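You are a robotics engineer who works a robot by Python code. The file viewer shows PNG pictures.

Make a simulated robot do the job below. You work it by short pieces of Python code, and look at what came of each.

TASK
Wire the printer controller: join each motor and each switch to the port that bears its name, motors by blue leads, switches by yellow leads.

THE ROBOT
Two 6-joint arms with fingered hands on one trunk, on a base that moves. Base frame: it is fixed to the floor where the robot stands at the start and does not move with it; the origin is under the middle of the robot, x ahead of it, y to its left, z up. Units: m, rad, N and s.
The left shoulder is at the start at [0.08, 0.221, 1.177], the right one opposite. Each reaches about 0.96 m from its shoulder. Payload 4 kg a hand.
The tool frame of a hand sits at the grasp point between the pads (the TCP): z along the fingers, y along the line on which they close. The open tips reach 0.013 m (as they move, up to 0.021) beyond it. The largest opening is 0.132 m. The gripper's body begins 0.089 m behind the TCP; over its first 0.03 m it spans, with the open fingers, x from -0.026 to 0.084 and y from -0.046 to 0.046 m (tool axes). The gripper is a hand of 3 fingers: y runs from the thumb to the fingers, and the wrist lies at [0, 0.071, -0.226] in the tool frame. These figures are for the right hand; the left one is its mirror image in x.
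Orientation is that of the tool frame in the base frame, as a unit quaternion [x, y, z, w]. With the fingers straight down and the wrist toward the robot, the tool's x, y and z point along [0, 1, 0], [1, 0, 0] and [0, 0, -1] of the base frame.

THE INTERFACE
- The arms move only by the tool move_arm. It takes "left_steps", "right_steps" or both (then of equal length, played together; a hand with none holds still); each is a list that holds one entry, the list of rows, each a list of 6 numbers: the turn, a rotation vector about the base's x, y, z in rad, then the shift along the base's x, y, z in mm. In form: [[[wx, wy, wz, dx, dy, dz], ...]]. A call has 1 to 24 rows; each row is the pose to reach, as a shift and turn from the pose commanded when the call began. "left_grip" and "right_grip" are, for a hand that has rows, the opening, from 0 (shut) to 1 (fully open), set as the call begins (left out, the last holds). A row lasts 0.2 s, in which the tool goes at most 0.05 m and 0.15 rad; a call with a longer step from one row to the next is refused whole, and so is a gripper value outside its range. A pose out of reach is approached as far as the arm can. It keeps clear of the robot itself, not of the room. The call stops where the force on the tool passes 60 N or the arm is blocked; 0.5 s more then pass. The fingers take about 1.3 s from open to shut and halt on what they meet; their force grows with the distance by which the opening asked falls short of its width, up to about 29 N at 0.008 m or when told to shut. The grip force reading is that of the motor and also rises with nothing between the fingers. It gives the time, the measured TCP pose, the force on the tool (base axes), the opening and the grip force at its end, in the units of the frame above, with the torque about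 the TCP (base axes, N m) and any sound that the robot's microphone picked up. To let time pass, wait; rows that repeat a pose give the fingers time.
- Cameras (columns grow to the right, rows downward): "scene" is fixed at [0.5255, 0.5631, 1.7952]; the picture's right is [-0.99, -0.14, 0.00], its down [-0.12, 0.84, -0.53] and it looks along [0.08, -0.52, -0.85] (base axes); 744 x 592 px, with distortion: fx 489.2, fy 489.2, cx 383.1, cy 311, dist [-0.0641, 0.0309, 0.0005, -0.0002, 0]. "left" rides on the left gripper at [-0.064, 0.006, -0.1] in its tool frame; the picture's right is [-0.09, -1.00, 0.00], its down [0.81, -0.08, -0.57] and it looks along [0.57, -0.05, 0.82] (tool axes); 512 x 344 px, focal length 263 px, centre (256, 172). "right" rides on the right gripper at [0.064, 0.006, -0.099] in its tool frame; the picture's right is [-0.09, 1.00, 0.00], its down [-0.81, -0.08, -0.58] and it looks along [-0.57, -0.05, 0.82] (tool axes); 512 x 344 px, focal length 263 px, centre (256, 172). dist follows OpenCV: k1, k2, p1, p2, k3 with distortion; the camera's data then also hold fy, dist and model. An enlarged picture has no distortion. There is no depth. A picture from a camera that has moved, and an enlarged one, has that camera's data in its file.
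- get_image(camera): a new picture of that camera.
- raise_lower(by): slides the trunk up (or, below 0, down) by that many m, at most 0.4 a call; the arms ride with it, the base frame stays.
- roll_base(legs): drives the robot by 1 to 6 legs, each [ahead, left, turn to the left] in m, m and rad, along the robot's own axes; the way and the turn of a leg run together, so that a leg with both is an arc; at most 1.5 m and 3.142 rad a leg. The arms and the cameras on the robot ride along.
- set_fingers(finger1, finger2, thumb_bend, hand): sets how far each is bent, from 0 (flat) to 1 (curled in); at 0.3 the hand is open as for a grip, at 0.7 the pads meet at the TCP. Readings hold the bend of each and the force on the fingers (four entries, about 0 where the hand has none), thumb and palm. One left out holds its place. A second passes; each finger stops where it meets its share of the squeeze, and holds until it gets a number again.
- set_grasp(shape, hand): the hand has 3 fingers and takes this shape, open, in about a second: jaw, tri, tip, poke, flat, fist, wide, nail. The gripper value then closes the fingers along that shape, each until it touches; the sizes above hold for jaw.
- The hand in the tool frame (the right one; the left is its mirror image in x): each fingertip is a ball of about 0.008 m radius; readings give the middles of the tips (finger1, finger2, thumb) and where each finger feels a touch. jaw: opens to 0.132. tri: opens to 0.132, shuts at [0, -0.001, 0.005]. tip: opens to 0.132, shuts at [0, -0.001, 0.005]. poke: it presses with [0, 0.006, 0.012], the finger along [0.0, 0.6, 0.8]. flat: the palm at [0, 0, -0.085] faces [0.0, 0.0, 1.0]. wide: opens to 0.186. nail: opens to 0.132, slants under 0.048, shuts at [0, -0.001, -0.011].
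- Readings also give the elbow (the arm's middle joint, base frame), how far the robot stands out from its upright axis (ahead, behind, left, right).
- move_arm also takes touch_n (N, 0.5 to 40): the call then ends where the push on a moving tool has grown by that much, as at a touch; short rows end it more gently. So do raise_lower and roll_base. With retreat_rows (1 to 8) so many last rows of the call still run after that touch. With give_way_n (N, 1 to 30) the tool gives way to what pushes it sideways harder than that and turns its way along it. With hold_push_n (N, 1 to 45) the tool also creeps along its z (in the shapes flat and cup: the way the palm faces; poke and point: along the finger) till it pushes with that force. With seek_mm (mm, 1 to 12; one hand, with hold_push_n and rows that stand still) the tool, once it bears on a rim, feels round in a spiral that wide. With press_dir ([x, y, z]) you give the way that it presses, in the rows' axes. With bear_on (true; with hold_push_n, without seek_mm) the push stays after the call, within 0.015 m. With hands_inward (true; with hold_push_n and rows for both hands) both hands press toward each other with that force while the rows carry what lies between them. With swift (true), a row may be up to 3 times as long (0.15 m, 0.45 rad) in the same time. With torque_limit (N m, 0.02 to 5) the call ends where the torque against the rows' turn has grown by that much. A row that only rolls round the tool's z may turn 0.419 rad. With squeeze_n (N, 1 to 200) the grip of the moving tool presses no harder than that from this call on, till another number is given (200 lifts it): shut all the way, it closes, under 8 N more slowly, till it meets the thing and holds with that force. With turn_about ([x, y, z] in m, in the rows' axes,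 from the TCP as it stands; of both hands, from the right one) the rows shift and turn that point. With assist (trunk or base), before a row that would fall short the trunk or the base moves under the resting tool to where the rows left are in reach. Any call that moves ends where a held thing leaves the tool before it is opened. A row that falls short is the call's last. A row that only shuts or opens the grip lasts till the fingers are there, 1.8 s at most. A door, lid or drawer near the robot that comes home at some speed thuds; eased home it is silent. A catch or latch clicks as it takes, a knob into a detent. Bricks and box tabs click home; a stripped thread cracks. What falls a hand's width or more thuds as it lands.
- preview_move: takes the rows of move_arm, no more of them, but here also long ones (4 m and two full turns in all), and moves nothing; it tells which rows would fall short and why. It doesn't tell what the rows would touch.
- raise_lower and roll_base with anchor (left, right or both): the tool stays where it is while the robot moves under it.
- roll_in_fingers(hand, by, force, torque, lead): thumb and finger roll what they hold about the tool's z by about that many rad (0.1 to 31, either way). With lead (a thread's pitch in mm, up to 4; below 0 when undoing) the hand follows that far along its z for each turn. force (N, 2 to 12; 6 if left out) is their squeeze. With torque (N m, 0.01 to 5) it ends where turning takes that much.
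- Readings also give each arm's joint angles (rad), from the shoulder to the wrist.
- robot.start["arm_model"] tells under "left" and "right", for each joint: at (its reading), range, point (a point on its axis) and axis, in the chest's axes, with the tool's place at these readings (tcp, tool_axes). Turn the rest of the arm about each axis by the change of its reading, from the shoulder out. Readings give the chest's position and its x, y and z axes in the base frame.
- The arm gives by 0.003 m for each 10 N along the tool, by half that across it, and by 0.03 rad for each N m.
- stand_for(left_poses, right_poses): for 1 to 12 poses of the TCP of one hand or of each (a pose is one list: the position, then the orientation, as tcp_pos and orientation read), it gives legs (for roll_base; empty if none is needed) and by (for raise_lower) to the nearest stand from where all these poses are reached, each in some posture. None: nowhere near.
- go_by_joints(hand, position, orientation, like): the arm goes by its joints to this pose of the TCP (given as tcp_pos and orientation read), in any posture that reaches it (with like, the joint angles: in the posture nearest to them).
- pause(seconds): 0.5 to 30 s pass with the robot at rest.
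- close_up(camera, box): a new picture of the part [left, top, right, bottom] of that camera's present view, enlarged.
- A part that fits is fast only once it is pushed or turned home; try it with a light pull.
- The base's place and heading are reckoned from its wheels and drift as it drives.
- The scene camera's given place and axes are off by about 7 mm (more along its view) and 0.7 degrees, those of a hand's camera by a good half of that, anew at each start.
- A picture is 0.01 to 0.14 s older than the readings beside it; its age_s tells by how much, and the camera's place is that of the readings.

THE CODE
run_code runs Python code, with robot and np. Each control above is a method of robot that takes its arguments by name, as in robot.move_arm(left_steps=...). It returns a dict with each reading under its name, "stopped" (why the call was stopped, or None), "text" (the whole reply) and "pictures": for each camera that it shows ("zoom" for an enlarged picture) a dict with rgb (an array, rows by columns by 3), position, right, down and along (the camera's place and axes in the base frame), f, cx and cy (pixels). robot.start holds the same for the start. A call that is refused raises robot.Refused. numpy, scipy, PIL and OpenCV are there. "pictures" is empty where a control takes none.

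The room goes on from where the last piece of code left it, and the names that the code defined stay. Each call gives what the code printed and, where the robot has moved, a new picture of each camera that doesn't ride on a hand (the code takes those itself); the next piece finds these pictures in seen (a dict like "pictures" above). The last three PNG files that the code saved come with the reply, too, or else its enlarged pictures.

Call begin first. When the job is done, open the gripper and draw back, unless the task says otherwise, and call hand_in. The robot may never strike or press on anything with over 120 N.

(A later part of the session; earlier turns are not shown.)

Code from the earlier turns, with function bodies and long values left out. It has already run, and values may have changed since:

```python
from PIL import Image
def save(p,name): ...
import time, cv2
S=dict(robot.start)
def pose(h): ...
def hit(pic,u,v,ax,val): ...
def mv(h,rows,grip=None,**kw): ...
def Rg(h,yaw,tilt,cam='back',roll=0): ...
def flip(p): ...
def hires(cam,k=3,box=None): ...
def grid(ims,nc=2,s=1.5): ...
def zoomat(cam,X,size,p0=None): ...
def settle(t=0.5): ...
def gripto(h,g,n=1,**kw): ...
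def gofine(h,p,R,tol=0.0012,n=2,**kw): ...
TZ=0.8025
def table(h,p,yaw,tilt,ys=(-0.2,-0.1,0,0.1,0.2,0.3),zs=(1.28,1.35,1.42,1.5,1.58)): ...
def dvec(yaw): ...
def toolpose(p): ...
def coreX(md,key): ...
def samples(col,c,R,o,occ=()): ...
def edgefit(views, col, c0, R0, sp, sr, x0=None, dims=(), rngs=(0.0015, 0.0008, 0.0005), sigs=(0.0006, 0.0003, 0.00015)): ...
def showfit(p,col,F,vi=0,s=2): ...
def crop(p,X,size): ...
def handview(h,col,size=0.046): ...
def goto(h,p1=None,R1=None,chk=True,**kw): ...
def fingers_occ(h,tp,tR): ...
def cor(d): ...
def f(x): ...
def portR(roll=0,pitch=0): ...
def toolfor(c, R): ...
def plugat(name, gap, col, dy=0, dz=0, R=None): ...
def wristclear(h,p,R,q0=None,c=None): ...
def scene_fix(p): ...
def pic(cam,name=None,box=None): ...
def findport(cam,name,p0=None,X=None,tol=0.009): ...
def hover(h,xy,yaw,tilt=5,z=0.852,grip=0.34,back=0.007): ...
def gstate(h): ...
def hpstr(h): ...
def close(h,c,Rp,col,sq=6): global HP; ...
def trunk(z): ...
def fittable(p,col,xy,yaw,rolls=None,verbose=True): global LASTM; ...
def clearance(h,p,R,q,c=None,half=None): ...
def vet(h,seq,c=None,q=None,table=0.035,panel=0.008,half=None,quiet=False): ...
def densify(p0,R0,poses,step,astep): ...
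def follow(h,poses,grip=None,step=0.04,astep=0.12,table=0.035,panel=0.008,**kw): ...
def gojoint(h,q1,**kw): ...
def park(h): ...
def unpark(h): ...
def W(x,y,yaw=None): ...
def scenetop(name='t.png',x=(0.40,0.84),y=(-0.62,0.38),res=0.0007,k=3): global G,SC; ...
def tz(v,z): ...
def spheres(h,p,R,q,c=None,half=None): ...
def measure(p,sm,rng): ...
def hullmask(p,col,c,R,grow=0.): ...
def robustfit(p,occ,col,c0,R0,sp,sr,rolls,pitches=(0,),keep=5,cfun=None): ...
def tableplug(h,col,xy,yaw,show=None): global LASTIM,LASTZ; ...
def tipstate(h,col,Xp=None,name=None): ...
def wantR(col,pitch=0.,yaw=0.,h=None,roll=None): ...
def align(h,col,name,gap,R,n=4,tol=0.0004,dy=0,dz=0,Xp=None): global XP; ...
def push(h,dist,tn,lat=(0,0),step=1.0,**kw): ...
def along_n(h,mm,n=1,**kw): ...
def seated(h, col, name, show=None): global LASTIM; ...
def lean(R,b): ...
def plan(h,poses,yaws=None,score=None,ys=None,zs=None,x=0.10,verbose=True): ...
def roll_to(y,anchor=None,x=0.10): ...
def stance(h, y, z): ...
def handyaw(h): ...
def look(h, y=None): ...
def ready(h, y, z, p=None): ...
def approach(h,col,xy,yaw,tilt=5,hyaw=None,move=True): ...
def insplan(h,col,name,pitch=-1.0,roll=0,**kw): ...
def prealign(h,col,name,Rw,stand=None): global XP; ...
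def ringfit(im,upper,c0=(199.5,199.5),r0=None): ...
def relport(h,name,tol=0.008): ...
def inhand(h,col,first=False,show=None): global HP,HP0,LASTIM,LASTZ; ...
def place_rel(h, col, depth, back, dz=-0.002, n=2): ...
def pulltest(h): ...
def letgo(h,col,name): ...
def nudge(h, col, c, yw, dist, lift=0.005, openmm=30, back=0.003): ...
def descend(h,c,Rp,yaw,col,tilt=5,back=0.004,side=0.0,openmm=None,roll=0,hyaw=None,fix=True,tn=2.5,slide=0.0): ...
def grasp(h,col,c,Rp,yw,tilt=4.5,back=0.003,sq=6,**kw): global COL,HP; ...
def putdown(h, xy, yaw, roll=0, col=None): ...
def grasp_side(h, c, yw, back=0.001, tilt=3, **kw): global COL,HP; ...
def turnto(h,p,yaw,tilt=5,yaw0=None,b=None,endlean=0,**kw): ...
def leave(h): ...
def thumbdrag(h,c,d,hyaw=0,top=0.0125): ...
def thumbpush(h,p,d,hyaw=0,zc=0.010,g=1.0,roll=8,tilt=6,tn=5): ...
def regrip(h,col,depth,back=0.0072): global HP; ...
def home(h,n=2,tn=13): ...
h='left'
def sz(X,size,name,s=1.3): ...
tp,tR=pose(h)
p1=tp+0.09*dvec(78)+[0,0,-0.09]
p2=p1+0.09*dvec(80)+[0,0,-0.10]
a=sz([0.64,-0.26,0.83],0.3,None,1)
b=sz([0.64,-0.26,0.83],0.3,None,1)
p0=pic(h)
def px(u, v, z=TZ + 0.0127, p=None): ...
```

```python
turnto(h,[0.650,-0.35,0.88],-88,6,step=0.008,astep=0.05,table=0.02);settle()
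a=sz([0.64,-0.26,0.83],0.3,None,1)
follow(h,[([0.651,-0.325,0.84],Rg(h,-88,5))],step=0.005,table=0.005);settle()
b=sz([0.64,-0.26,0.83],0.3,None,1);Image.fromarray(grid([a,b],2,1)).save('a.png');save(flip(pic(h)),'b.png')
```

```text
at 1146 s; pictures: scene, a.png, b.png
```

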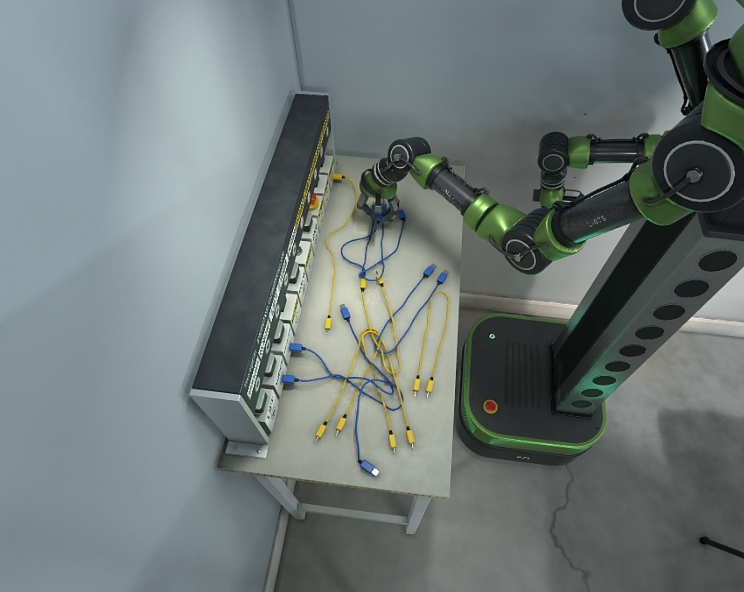

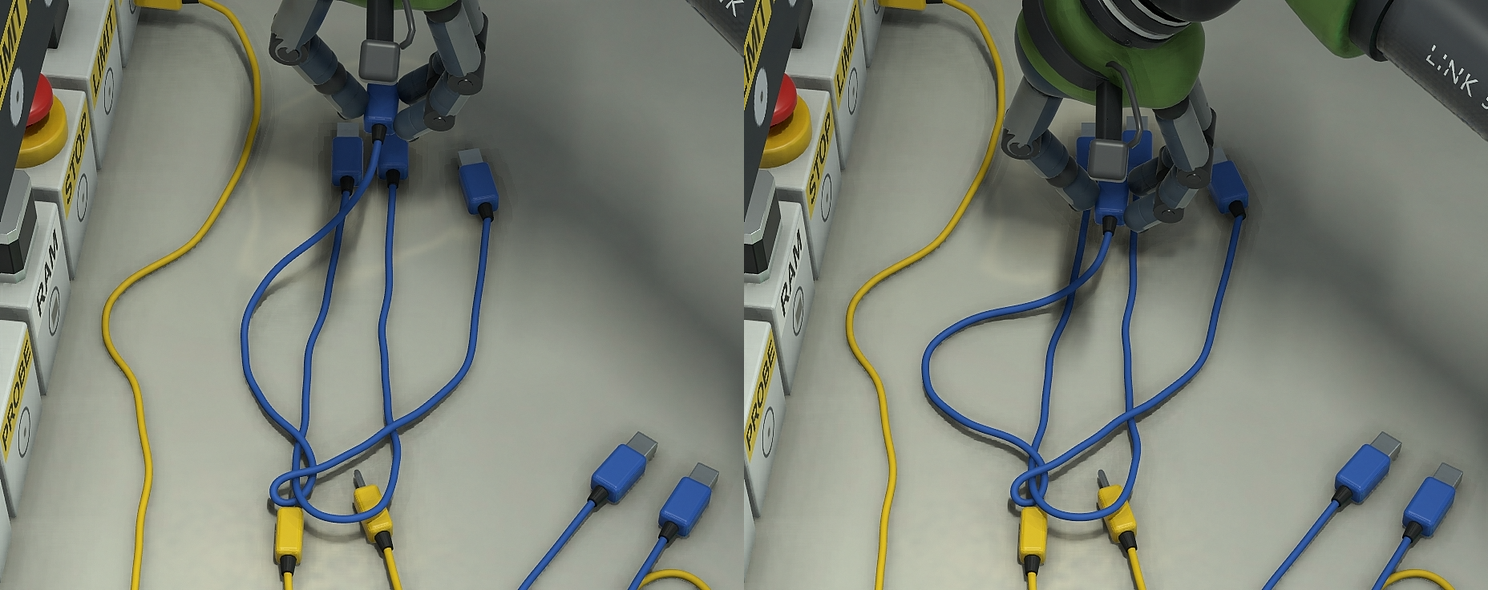

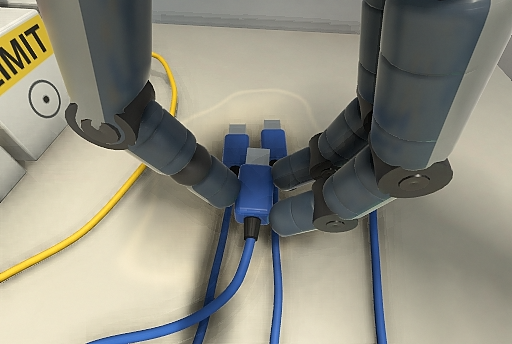

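```python
r=mv(h,[[0,0,0,0,0,-1.*k] for k in range(1,19)],touch_n=2.5);settle();print(pose(h)[0][2]-TZ,r['stopped'])
gripto(h,21/132);settle();gripto(h,28/132);settle()
tp,tR=pose(h);goto(h,np.r_[tp[:2],0.865],tR,step=0.008,quiet=True);gripto(h,0.36);settle()
p0=pic(h);save(flip(p0),'b.png')
xy,yy=W(0.601,-0.356,-75)
follow(h,[(np.r_[xy,0.857]-0.003*dvec(yy),Rg(h,yy,5))],table=0.02,panel=0.003);settle()
c,Rp,yw=tableplug(h,'b',xy,yy,show='a.png');save(flip(pic(h)),'c.png')
```

```text
0.020600000000000063 None
table fit q 0.81 out 0.000 [ 0.595  -0.3662  0.8084] yaw,pitch(down),roll [-60.7   1.2  -1.3]
at 1157 s; pictures: scene, b.png, a.png, c.png
```

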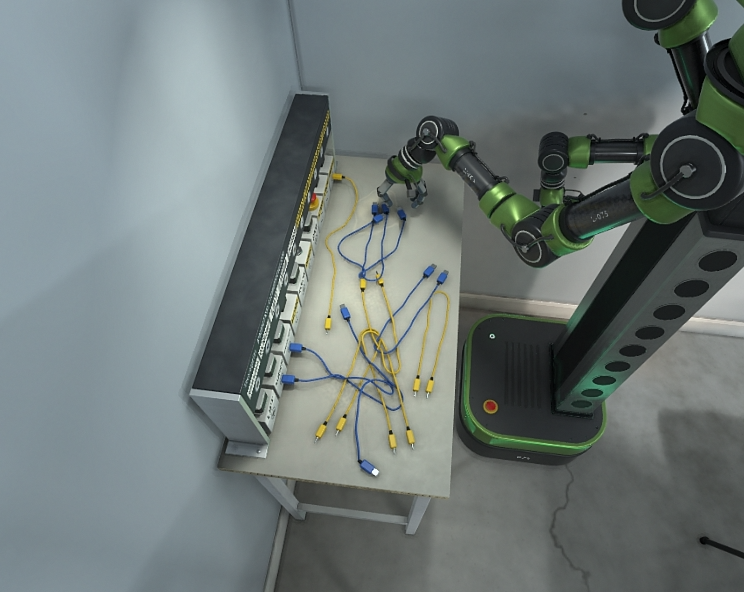

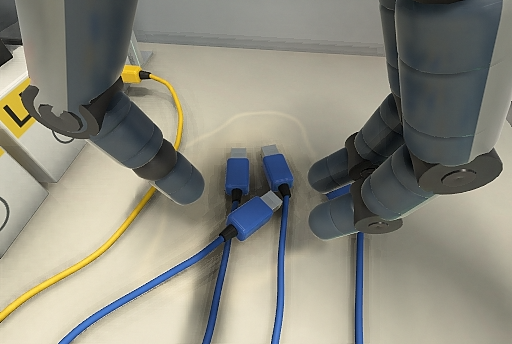

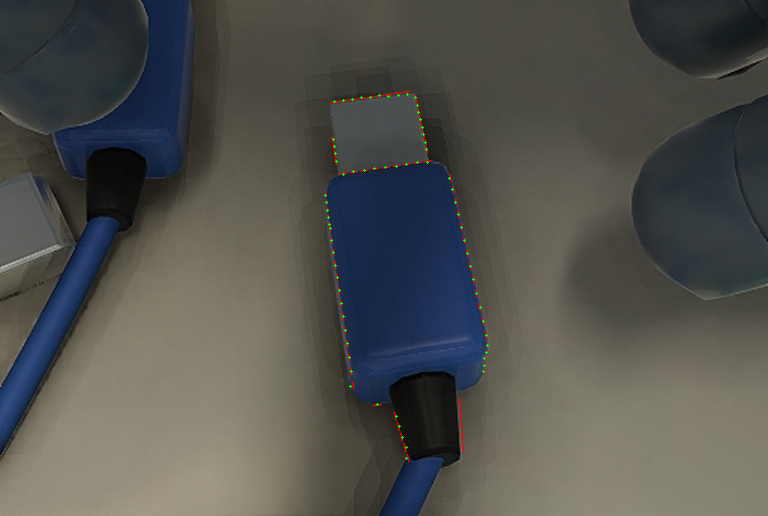

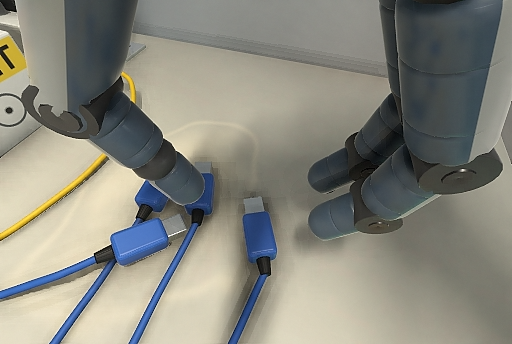

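```python
grasp(h,'b',c,Rp,yw,back=0.003,openmm=24,side=0.001)
scenetop('t.png',x=(0.5,0.80),y=(-0.5,-0.0),res=0.0004)
```

```text
down: err [ 0.1 -1.1] z-TZ 12.6 F [0.21, -0.06, 0.28] [0.6, 0.0, 0.0, 0.0, 0.1, 0.0] touched
t 1172.4 w 0.0163 ff [2.2, 2.1, 0.1, 0.1, 4.4, 0.1] tips [[-0.0119, 0.0152, 0.0045], [0.0118, 0.0148, 0.0048], [0.0006, -0.0146, 0.0031]] touch [[-0.0114, 0.0089, 0.0057], [0.0113, 0.0079, 0.005], [-0.0004, -0.0074, 0.0033]]
q 0.67 out 0.029 in hand: fwd,left,up [ 0.1 -0.9 -6. ] yaw 1.0 pitch(down) 5.0 roll 0.2
at 1172 s; pictures: scene, a.png, t.png
```

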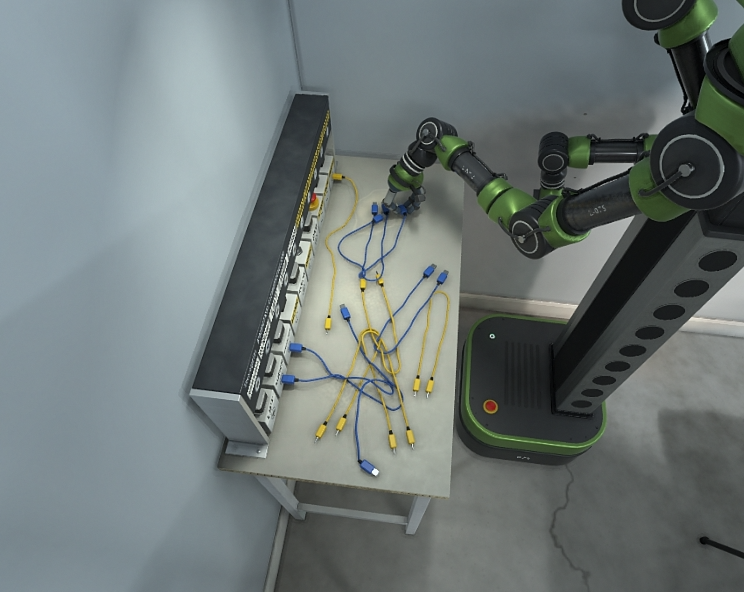

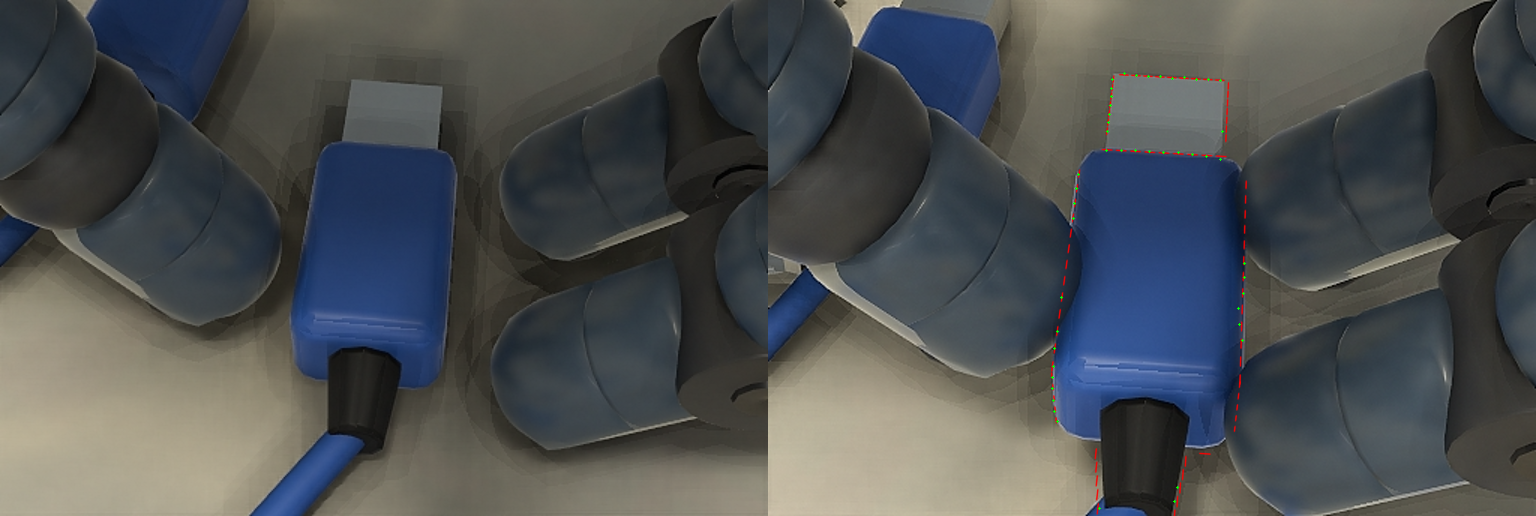

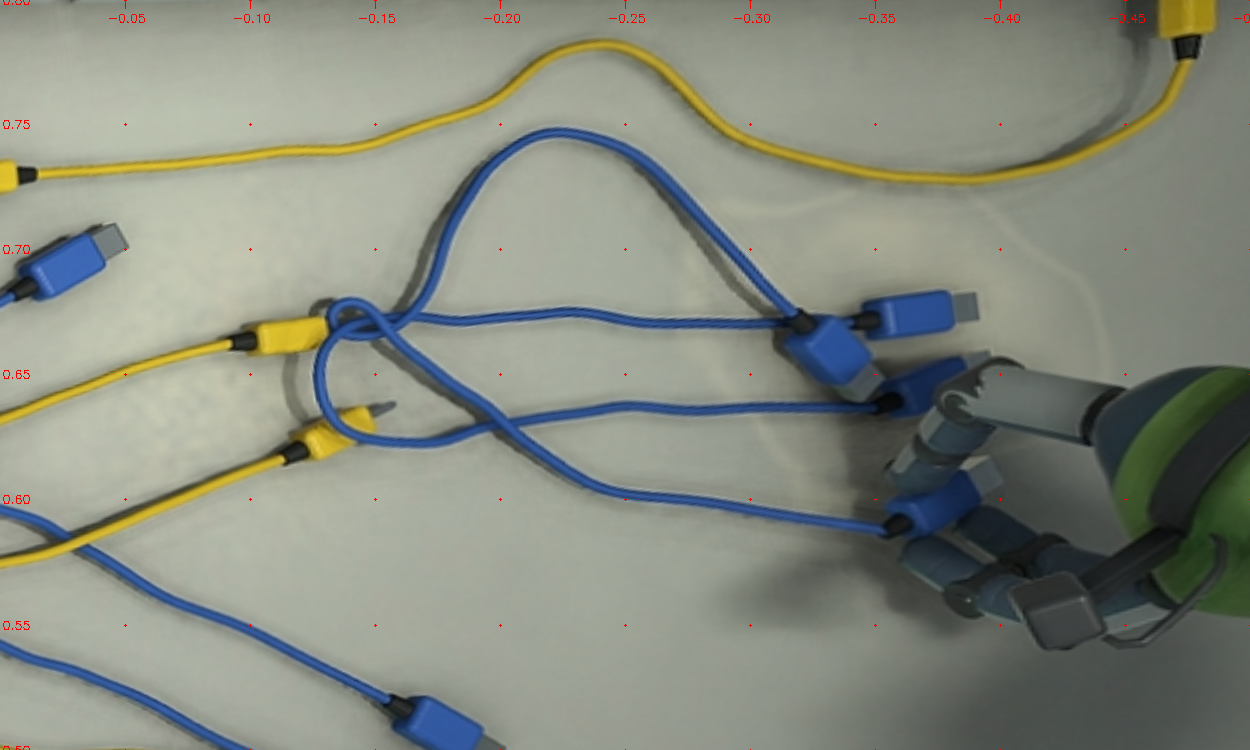

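```python
turnto(h,[0.63,-0.30,0.95],-55,15,step=0.01,astep=0.06,table=0.015)
turnto(h,[0.69,-0.17,1.01],-15,25,step=0.01,astep=0.06);settle()
a=sz([0.66,-0.22,0.83],0.3,None,1)
turnto(h,[0.70,-0.02,0.96],25,15,endlean=10,step=0.01,astep=0.06);settle()
b=sz([0.66,-0.20,0.83],0.3,None,1);Image.fromarray(grid([a,b],2,1)).save('a.png');print(S[h+'_joint angles'])
```

```text
Traceback (most recent call last):
  File "code147", line 4, in <module>
    turnto(h,[0.70,-0.02,0.96],25,15,endlean=10,step=0.01,astep=0.06);settle()
    ~~~~~~^^^^^^^^^^^^^^^^^^^^^^^^^^^^^^^^^^^^^^^^^^^^^^^^^^^^^^^^^^^
  File "code94", line 13, in turnto
    raise err
  File "code94", line 9, in turnto
    _,mm,_=vet(h,densify(p0,R0,ps,0.04,0.12),table=kw.get('table',.035),panel=kw.get('panel',.008))
           ~~~^^^^^^^^^^^^^^^^^^^^^^^^^^^^^^^^^^^^^^^^^^^^^^^^^^^^^^^^^^^^^^^^^^^^^^^^^^^^^^^^^^^^^
  File "code61", line 23, in vet
    if e>0.003 or np.abs(q1-q).max()>0.7: raise RuntimeError('unreachable %s %s e=%.4f q=%s'%(h,p.round(3),e,q1.round(2)))
                                          ^^^^^^^^^^^^^^^^^^^^^^^^^^^^^^^^^^^^^^^^^^^^^^^^^^^^^^^^^^^^^^^^^^^^^^^^^^^^^^^^
RuntimeError: unreachable left [ 0.7  -0.02  0.96] e=0.0068 q=[-0.26  0.34  0.    1.67 -0.81 -2.01 -1.08]
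at 1181 s; pictures: scene, 1975_zoom.png
```

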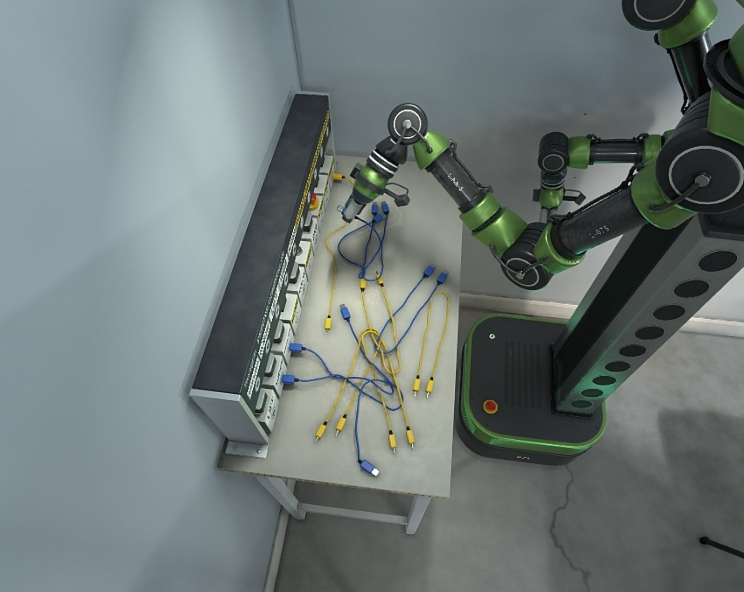

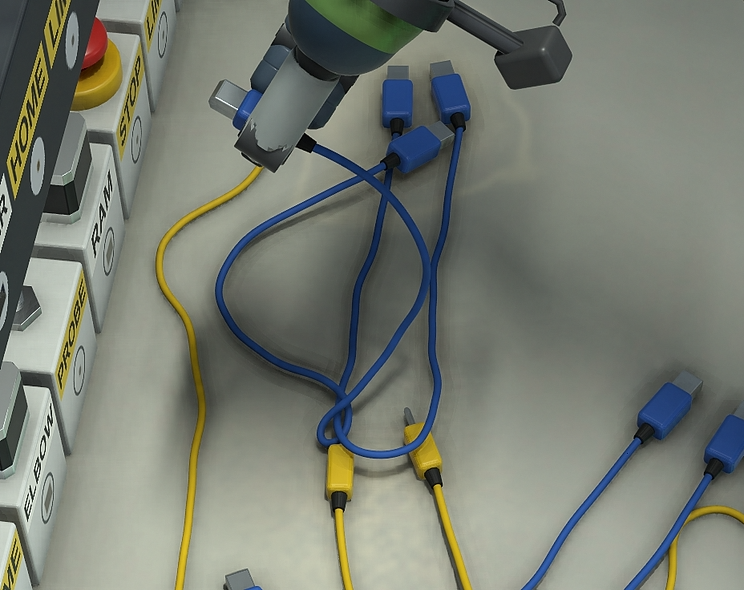

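```python
stance(h,S['robot x, y, heading'][1],1.50)
turnto(h,[0.715,-0.02,0.975],15,18,endlean=10,step=0.01,astep=0.06);settle()
a=sz([0.66,-0.20,0.83],0.3,None,1)
turnto(h,[0.715,0.06,0.94],25,14,endlean=12,step=0.01,astep=0.06);settle()
b=sz([0.66,-0.20,0.83],0.3,None,1);Image.fromarray(grid([a,b],2,1)).save('a.png');print(S[h+'_joint angles'])
```

```text
[-0.099, 0.262, 0.0, 1.431, -0.73, -1.674, -0.953]
at 1192 s; pictures: scene, a.png
```

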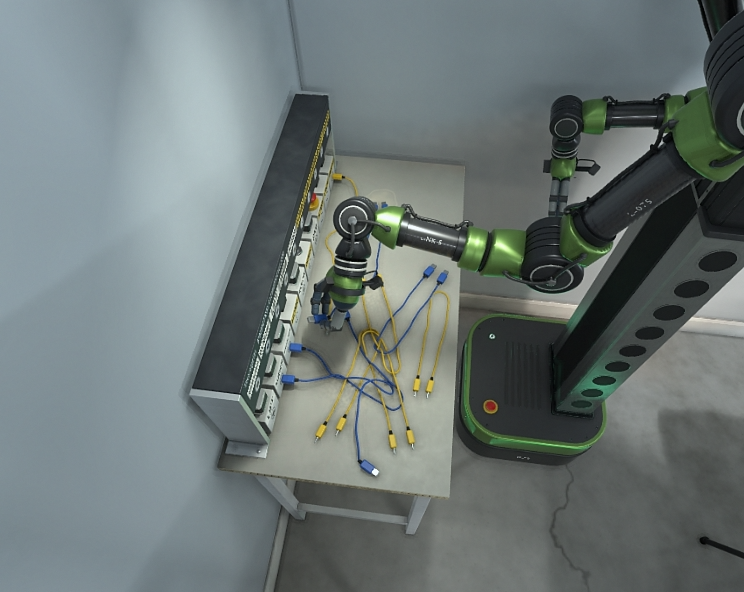

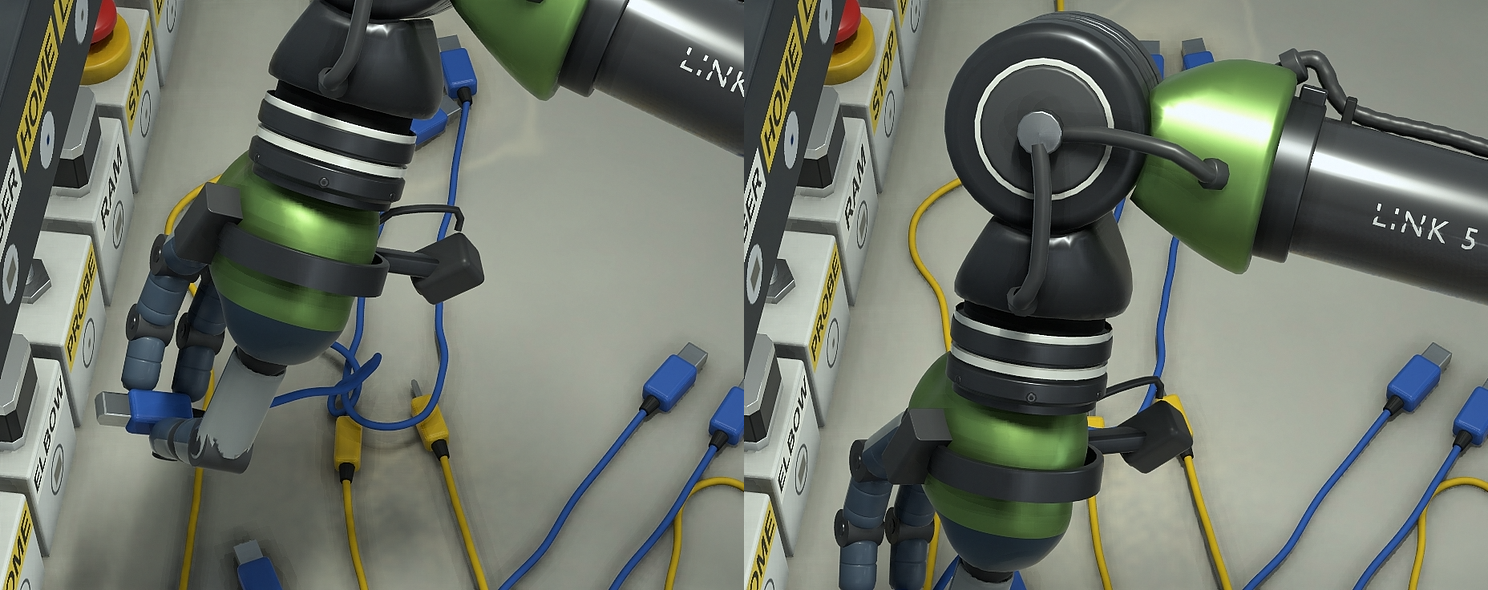

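```python
stance('left',S['robot x, y, heading'][1],1.535)
unpark('right');gripto('right',0.9)
turnto('right',[0.55,-0.36,1.0],55,12);settle()
save(flip(hires('right',2)),'a.png')
```

```text
at 1203 s; pictures: scene, a.png
```

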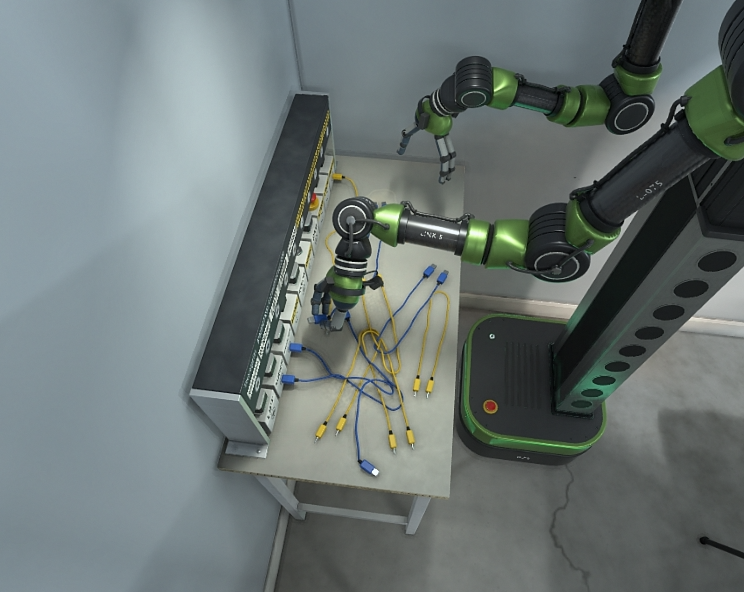

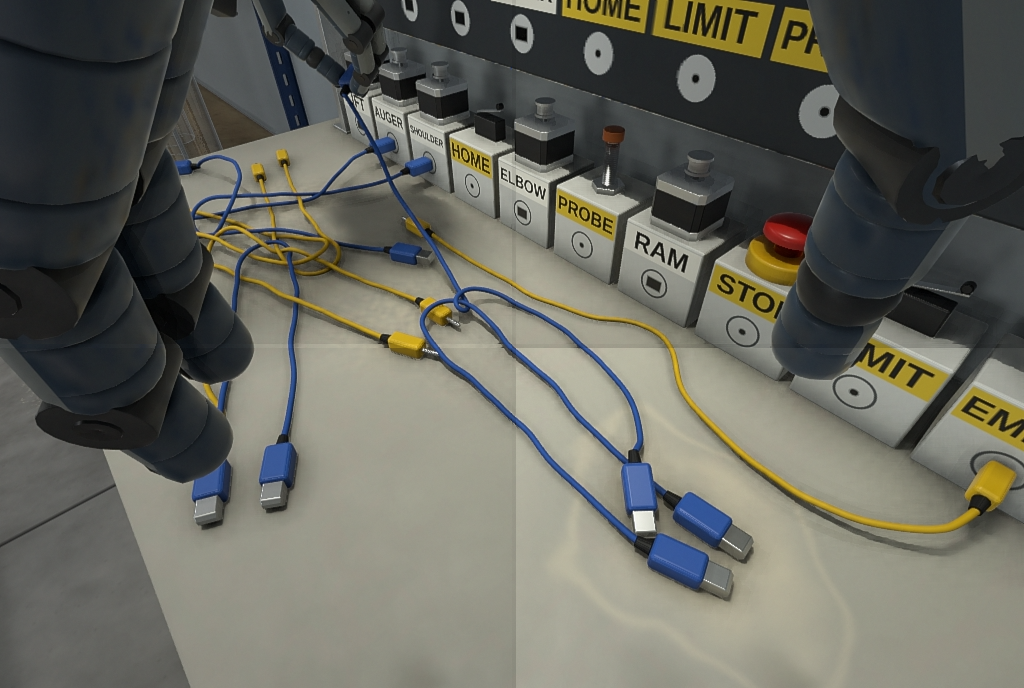

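```python
def rz(X,size,cam='right',s=1.4):
    z=flip(zoomat(cam,np.array(X,float),size));return cv2.resize(z['rgb'],None,fx=s,fy=s,interpolation=cv2.INTER_CUBIC)
a=rz([0.665,-0.15,0.825],0.09)
tp,tR=pose(h)
follow(h,[([0.70,0.13,0.92],tR)],step=0.008);settle()
b=rz([0.665,-0.15,0.825],0.14);Image.fromarray(grid([a,b],2,1)).save('a.png');save(flip(hires('right',2)),'b.png');gstate(h)
```

```text
t 1206.5 w 0.0162 ff [2.2, 2.6, 0.1, 0.0, 4.6, 0.0] tips [[-0.0121, 0.015, 0.0047], [0.0127, 0.0135, 0.0049], [-0.0004, -0.016, 0.0026]] touch [[-0.0102, 0.0079, 0.0054], [0.011, 0.007, 0.0042], [-0.0008, -0.0088, 0.0047]]
at 1206 s; pictures: scene, a.png, b.png
```

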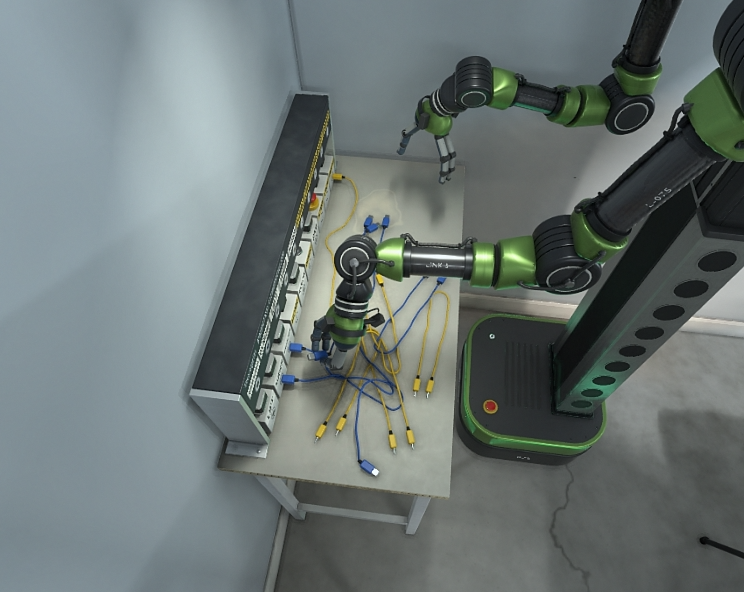

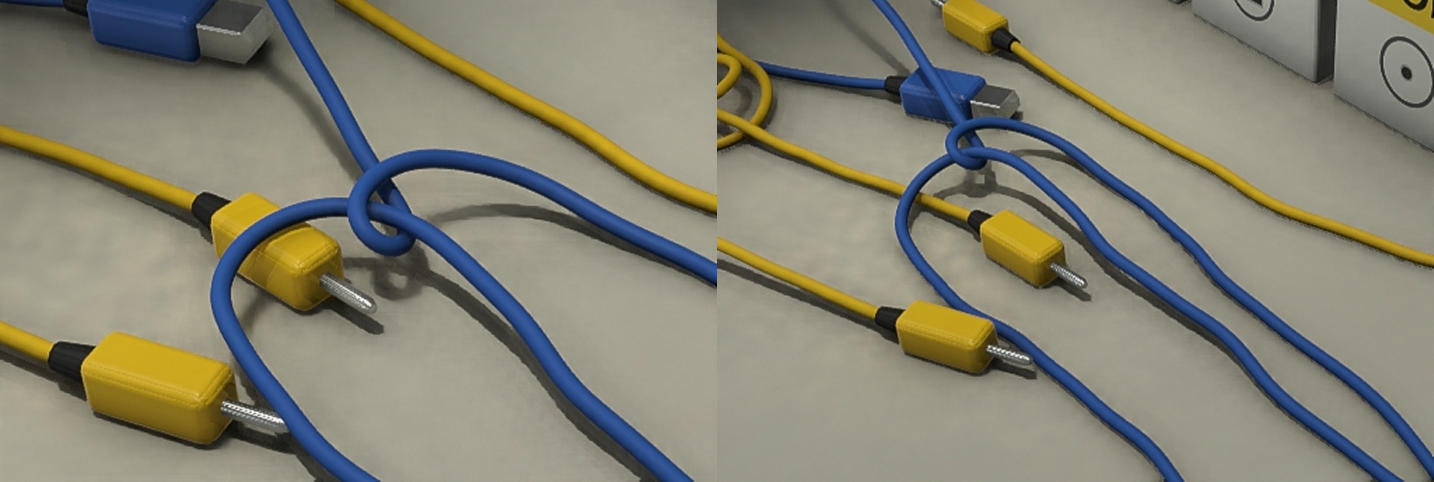

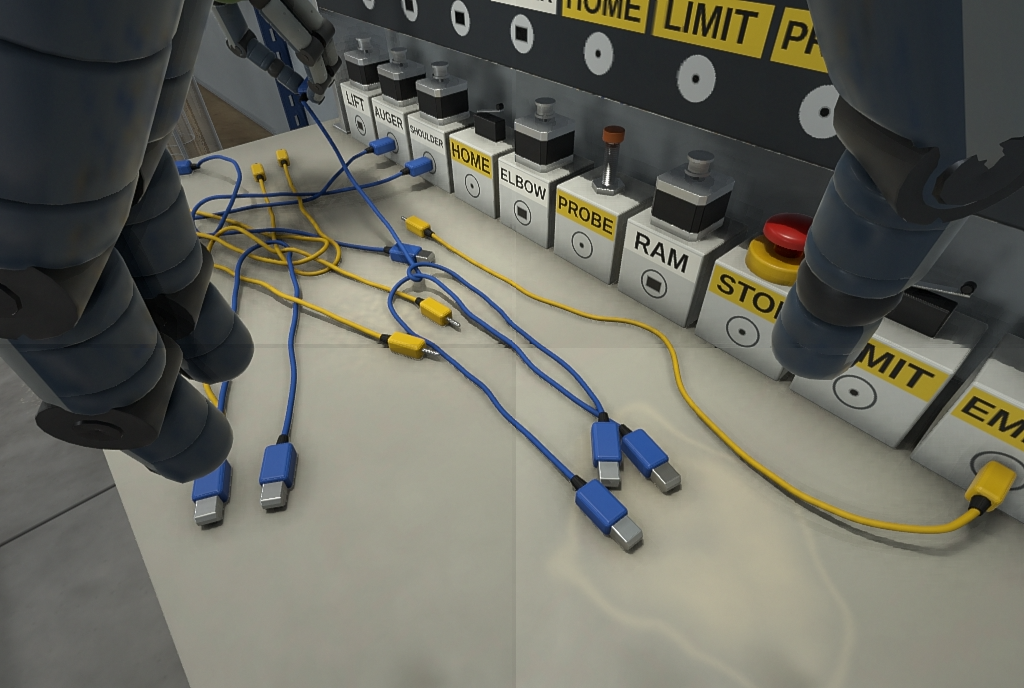

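```python
pr=pic('right')
Mp=px(302,252,p=pr);Lp=px(322,226,p=pr);B2p=px(303,219,p=pr);print(Mp,Lp,B2p)
mid=(Mp+Lp)/2
table('right',np.r_[mid[:2],0.825],90,3,ys=(-0.21,),zs=(1.5,1.535))
table('right',np.r_[mid[:2],0.825],80,3,ys=(-0.21,),zs=(1.5,1.535))
gripto('right',0.5)
turnto('right',np.r_[mid[:2],0.875],80,3,table=0.02);settle()
save(flip(hires('right',2)),'b.png')
cM,_,yM=tableplug('right','b',Mp,-90);a=LASTIM
cL,_,yL=tableplug('right','b',Lp,-95);Image.fromarray(grid([a,LASTIM],2,1)).save('a.png')
```

```text
[ 0.6328 -0.3348  0.8152] [ 0.6765 -0.3271  0.8152] [ 0.6671 -0.3052  0.8152]
right [ 0.655 -0.331  0.825] 90 3   y: (-0.21,)
1.5  0.16
1.535  0.19
right [ 0.655 -0.331  0.825] 80 3   y: (-0.21,)
1.5  0.45
1.535  0.50
table fit q 0.61 out 0.000 [ 0.6349 -0.3322  0.8086] yaw,pitch(down),roll [-94.7  -1.6   4.1]
table fit q 0.04 out 0.295 [ 0.6746 -0.3222  0.8124] yaw,pitch(down),roll [-48.2   0.8  64.8]
at 1211 s; pictures: scene, b.png, a.png
```

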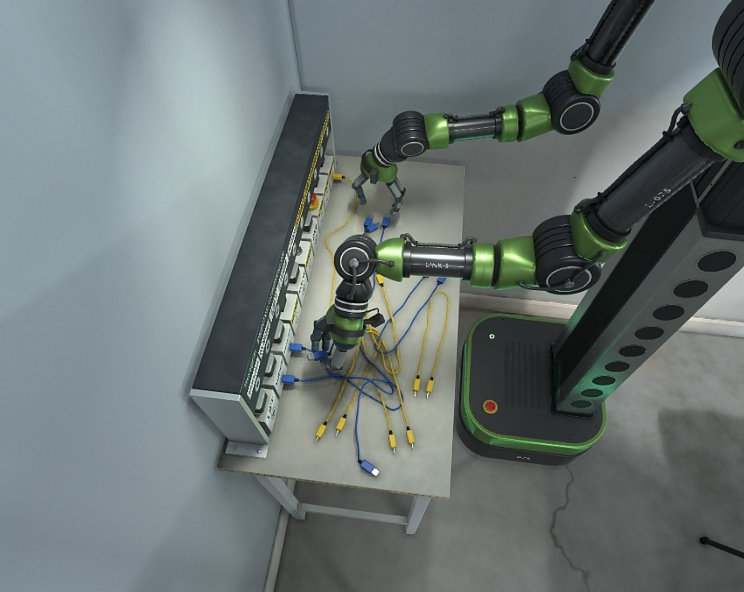

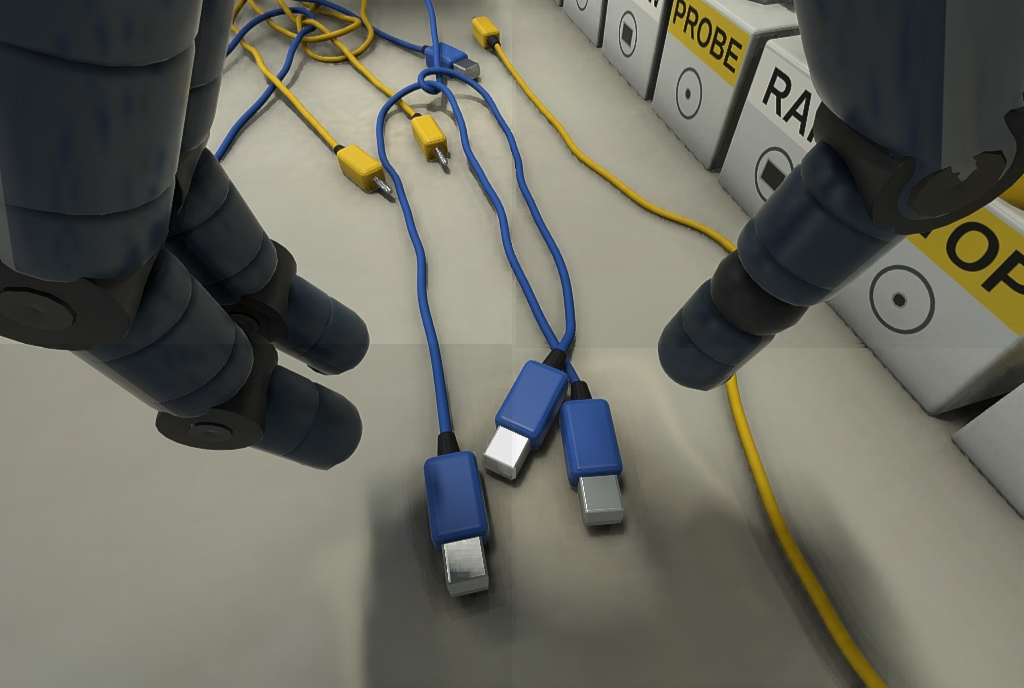

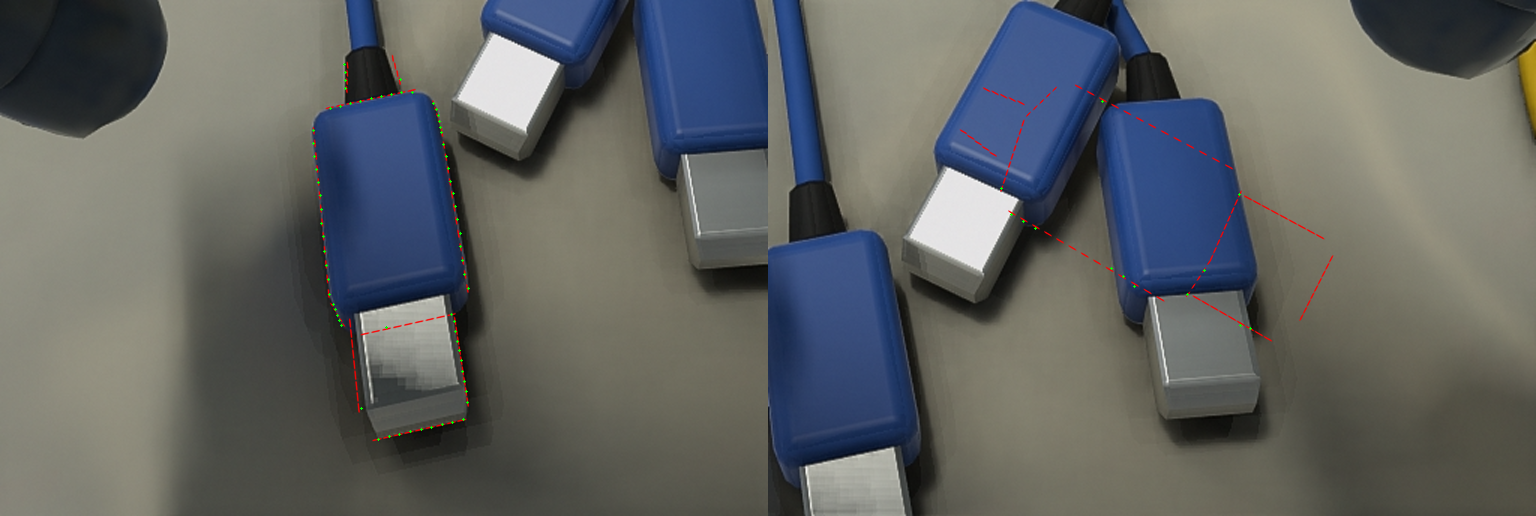

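```python
pr=pic('right');Mp=px(228,246,p=pr);Lp=px(295.5,217,p=pr);print(Mp,Lp)
R=Rg('right',80,0);d=R.T@(Mp-Lp);print(d)
gripto('right',(d[1]*1000-16)/132);settle();tips=np.array(S['right_fingertips']);print(tips)
tgt=Lp-R@tips[2]+[0,0,0.008]-0.002*dvec(80)
gofine('right',tgt+[0,0,0.008],R,step=0.008)
r=mv('right',[[0,0,0,0,0,-0.7*k] for k in range(1,22)],touch_n=7);settle()
print(r['stopped'],pose('right')[0]-tgt,S['right_finger forces'],S['right_mean force'])
save(flip(hires('right',2)),'b.png')
```

```text
[ 0.6356 -0.3329  0.8152] [ 0.6814 -0.3256  0.8152]
[0.0151 0.0438 0.    ]
[[ 0.0126  0.0222  0.0045]
 [-0.0114  0.0219  0.0047]
 [-0.0006 -0.0219  0.0034]]
stopped in row 15 (right hand): the force on the tool changed by as much as was asked; the commanded pose now lies on the row's line, as far along as the tool got [-0.0006  0.0016  0.0003] [0.1, 0.1, 0.1, 0.1, 1.1, 0.0] [0.24, 0.11, 0.83]
at 1220 s; pictures: scene, b.png
```

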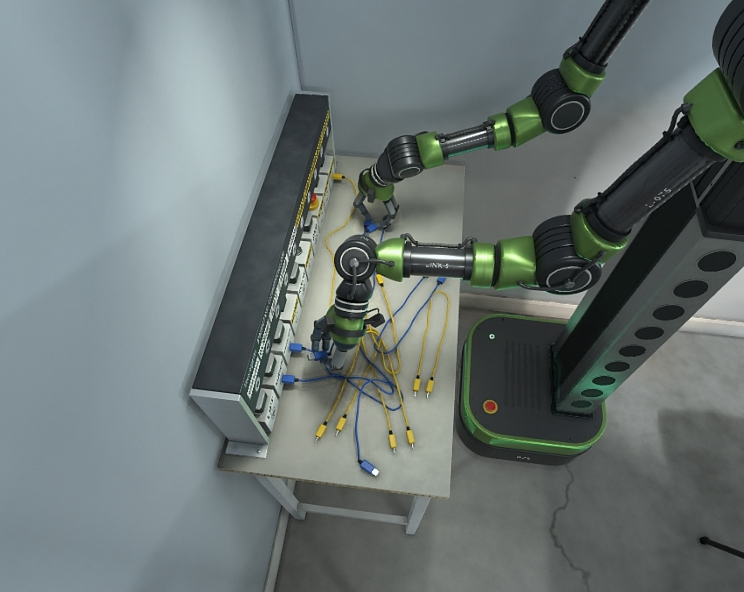

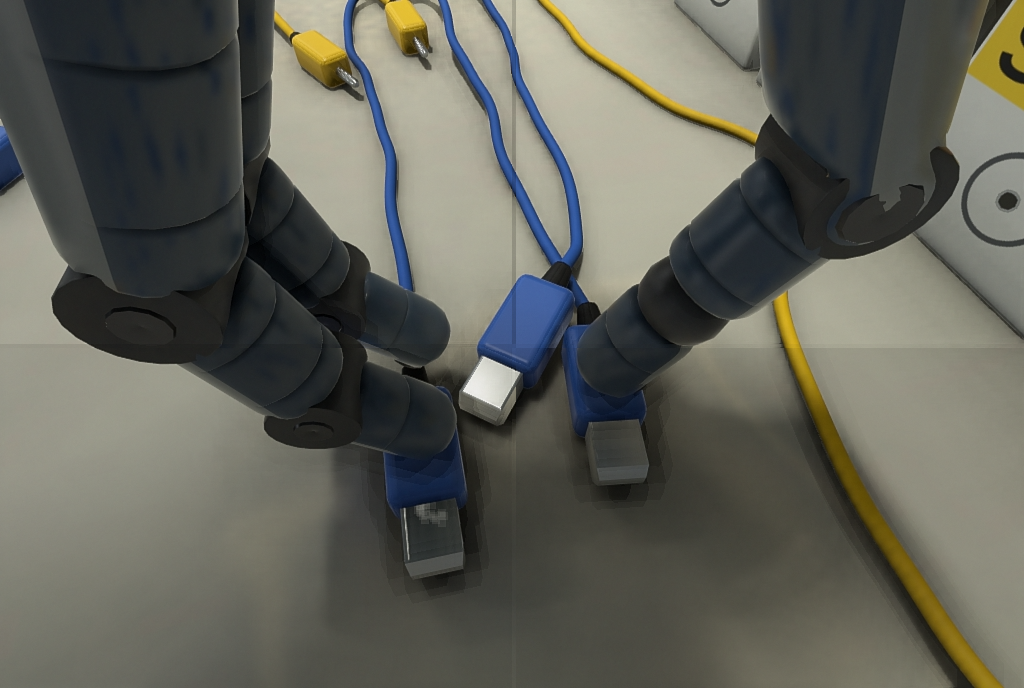

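```python
fw=dvec(80)
for i in range(7):
    ff=S['right_finger forces'];f,t=ff[0]+ff[1],ff[4]
    if min(f,t)>2.5:break
    df=np.clip((4-f)*0.25,-0.5,0.9);dt=np.clip((4-t)*0.25,-0.5,0.9)   # mm down at the finger / thumb
    w=-fw*(df-dt)/44.
    mv('right',[list(w)+[0,0,-(df+dt)/2]]);settle();print(S['right_finger forces'],S['right_mean force'])
```

```text
[0.0, 0.0, 0.0, 0.1, 0.8, 0.0] [-0.2, -0.07, 0.55]
[3.2, 0.0, 0.1, 0.0, 1.3, 0.1] [-0.04, 0.46, 4.39]
[0.6, 0.0, 0.0, 0.1, 3.4, 0.0] [0.21, 0.08, 4.71]
[2.6, 0.0, 0.0, 0.1, 3.2, 0.0] [-0.31, -0.53, 5.41]
at 1225 s; pictures: scene
```

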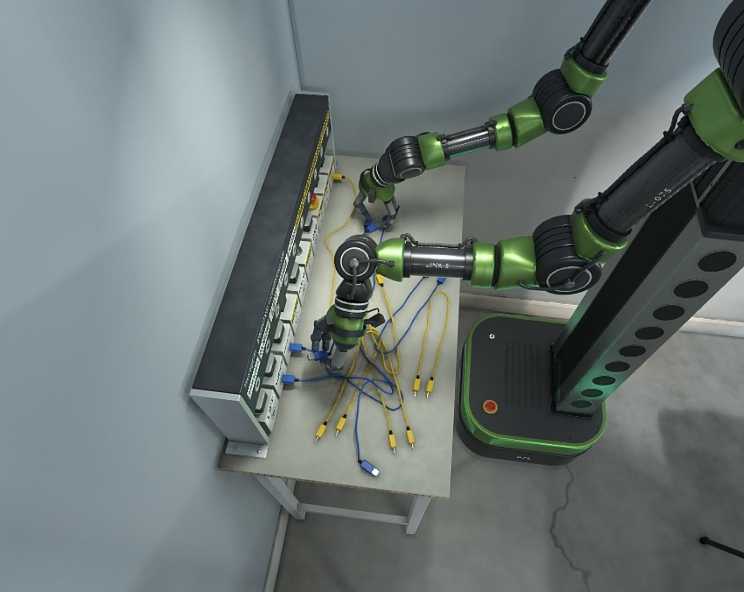

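```python
mv('right',[[0,0,0,0,0,-0.6]]);settle();print(S['right_finger forces'])
gripto(h,0.0,squeeze_n=8)
turnto(h,[0.69,0.15,0.93],62,12,endlean=20,step=0.008,astep=0.06);settle();print(S[h+'_joint angles'],S[h+'_mean force'])
def pull(d,tn=3):
    d=np.array(d)*1000;n=int(np.linalg.norm(d)/4)+1;tp,tR=pose(h);vet(h,[(tp+d/1000,tR)])
    r=mv(h,[[0,0,0]+list(d*k/n) for k in range(1,n+1)],touch_n=tn);settle()
    print('stop' if r['stopped'] else 'ok',pose(h)[0],S[h+'_mean force'],S['right_finger forces'],S['right_mean force'],[l for l in r['text'].split('\n') if 'heard' in l]);return r
pull([-0.005,0.05,0.01])
a=sz([0.66,-0.20,0.83],0.34,None,1);Image.fromarray(a).save('a.png');save(flip(pic('right')),'b.png')
```

```text
[2.1, 0.1, 0.0, 0.0, 5.1, 0.1]
[0.115, 0.278, 0.0, 1.311, -0.494, -1.738, -0.492] [-0.49, -0.11, 0.14]
stop [0.6886 0.1698 0.9323] [0.13, -0.35, -0.1] [1.1, 0.0, 0.0, 0.0, 0.0, 0.0] [0.07, -0.21, 1.23] []
at 1233 s; pictures: scene, a.png, b.png
```

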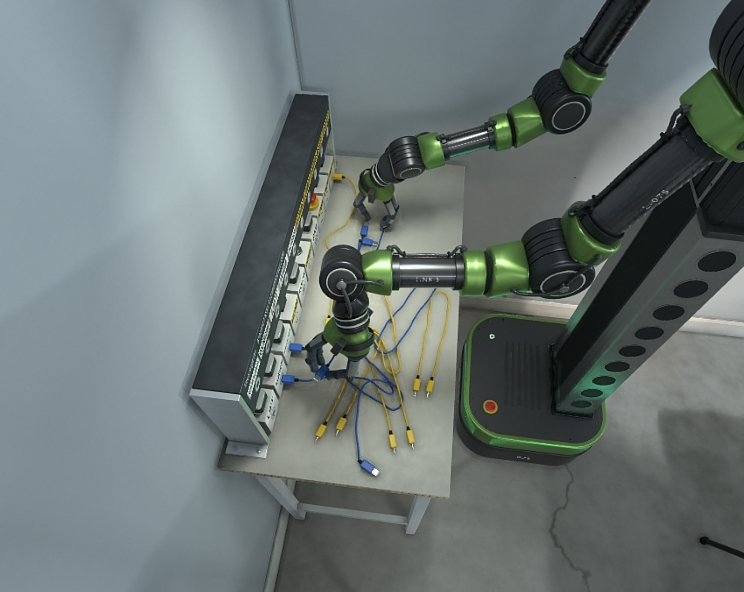

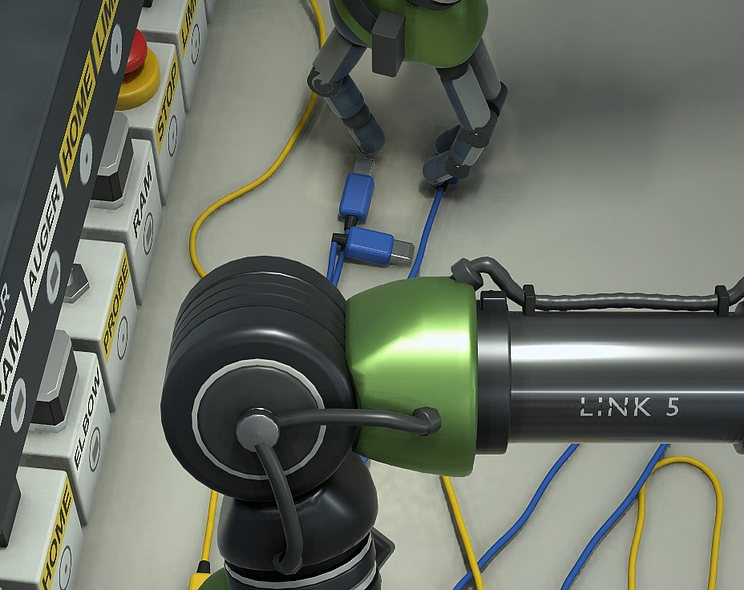

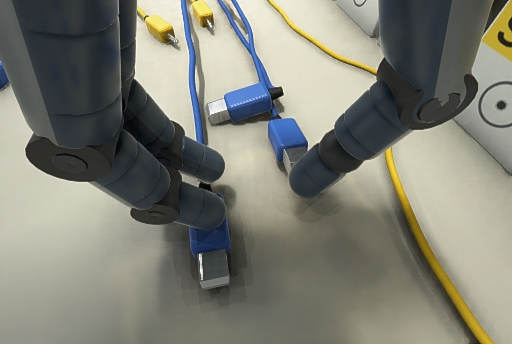

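```python
tp,tR=pose(h);follow(h,[(tp+[0,-0.012,0],tR)],step=0.006);gripto(h,0.0,squeeze_n=6);settle();gstate(h);inhand(h,'b',show='c.png')
mv('right',[[0,0,0,0,0,6*k] for k in range(1,9)]);gripto('right',0.7)
turnto('right',[0.65,-0.27,0.93],80,3,table=0.02);settle()
save(flip(hires('right',2)),'b.png')
```

```text
t 1236.0 w 0.0159 ff [3.0, 2.1, 0.0, 0.0, 5.1, 0.0] tips [[-0.0121, 0.015, 0.0047], [0.012, 0.0147, 0.0049], [0.0003, -0.0151, 0.0028]] touch [[-0.0114, 0.0093, 0.0043], [0.0115, 0.0084, 0.0048], [-0.0001, -0.0092, 0.0037]]
q 0.65 out 0.000 in hand: fwd,left,up [ 0.1 -0.6 -5.9] yaw 2.5 pitch(down) 5.4 roll 2.6
at 1241 s; pictures: scene, c.png, b.png
```

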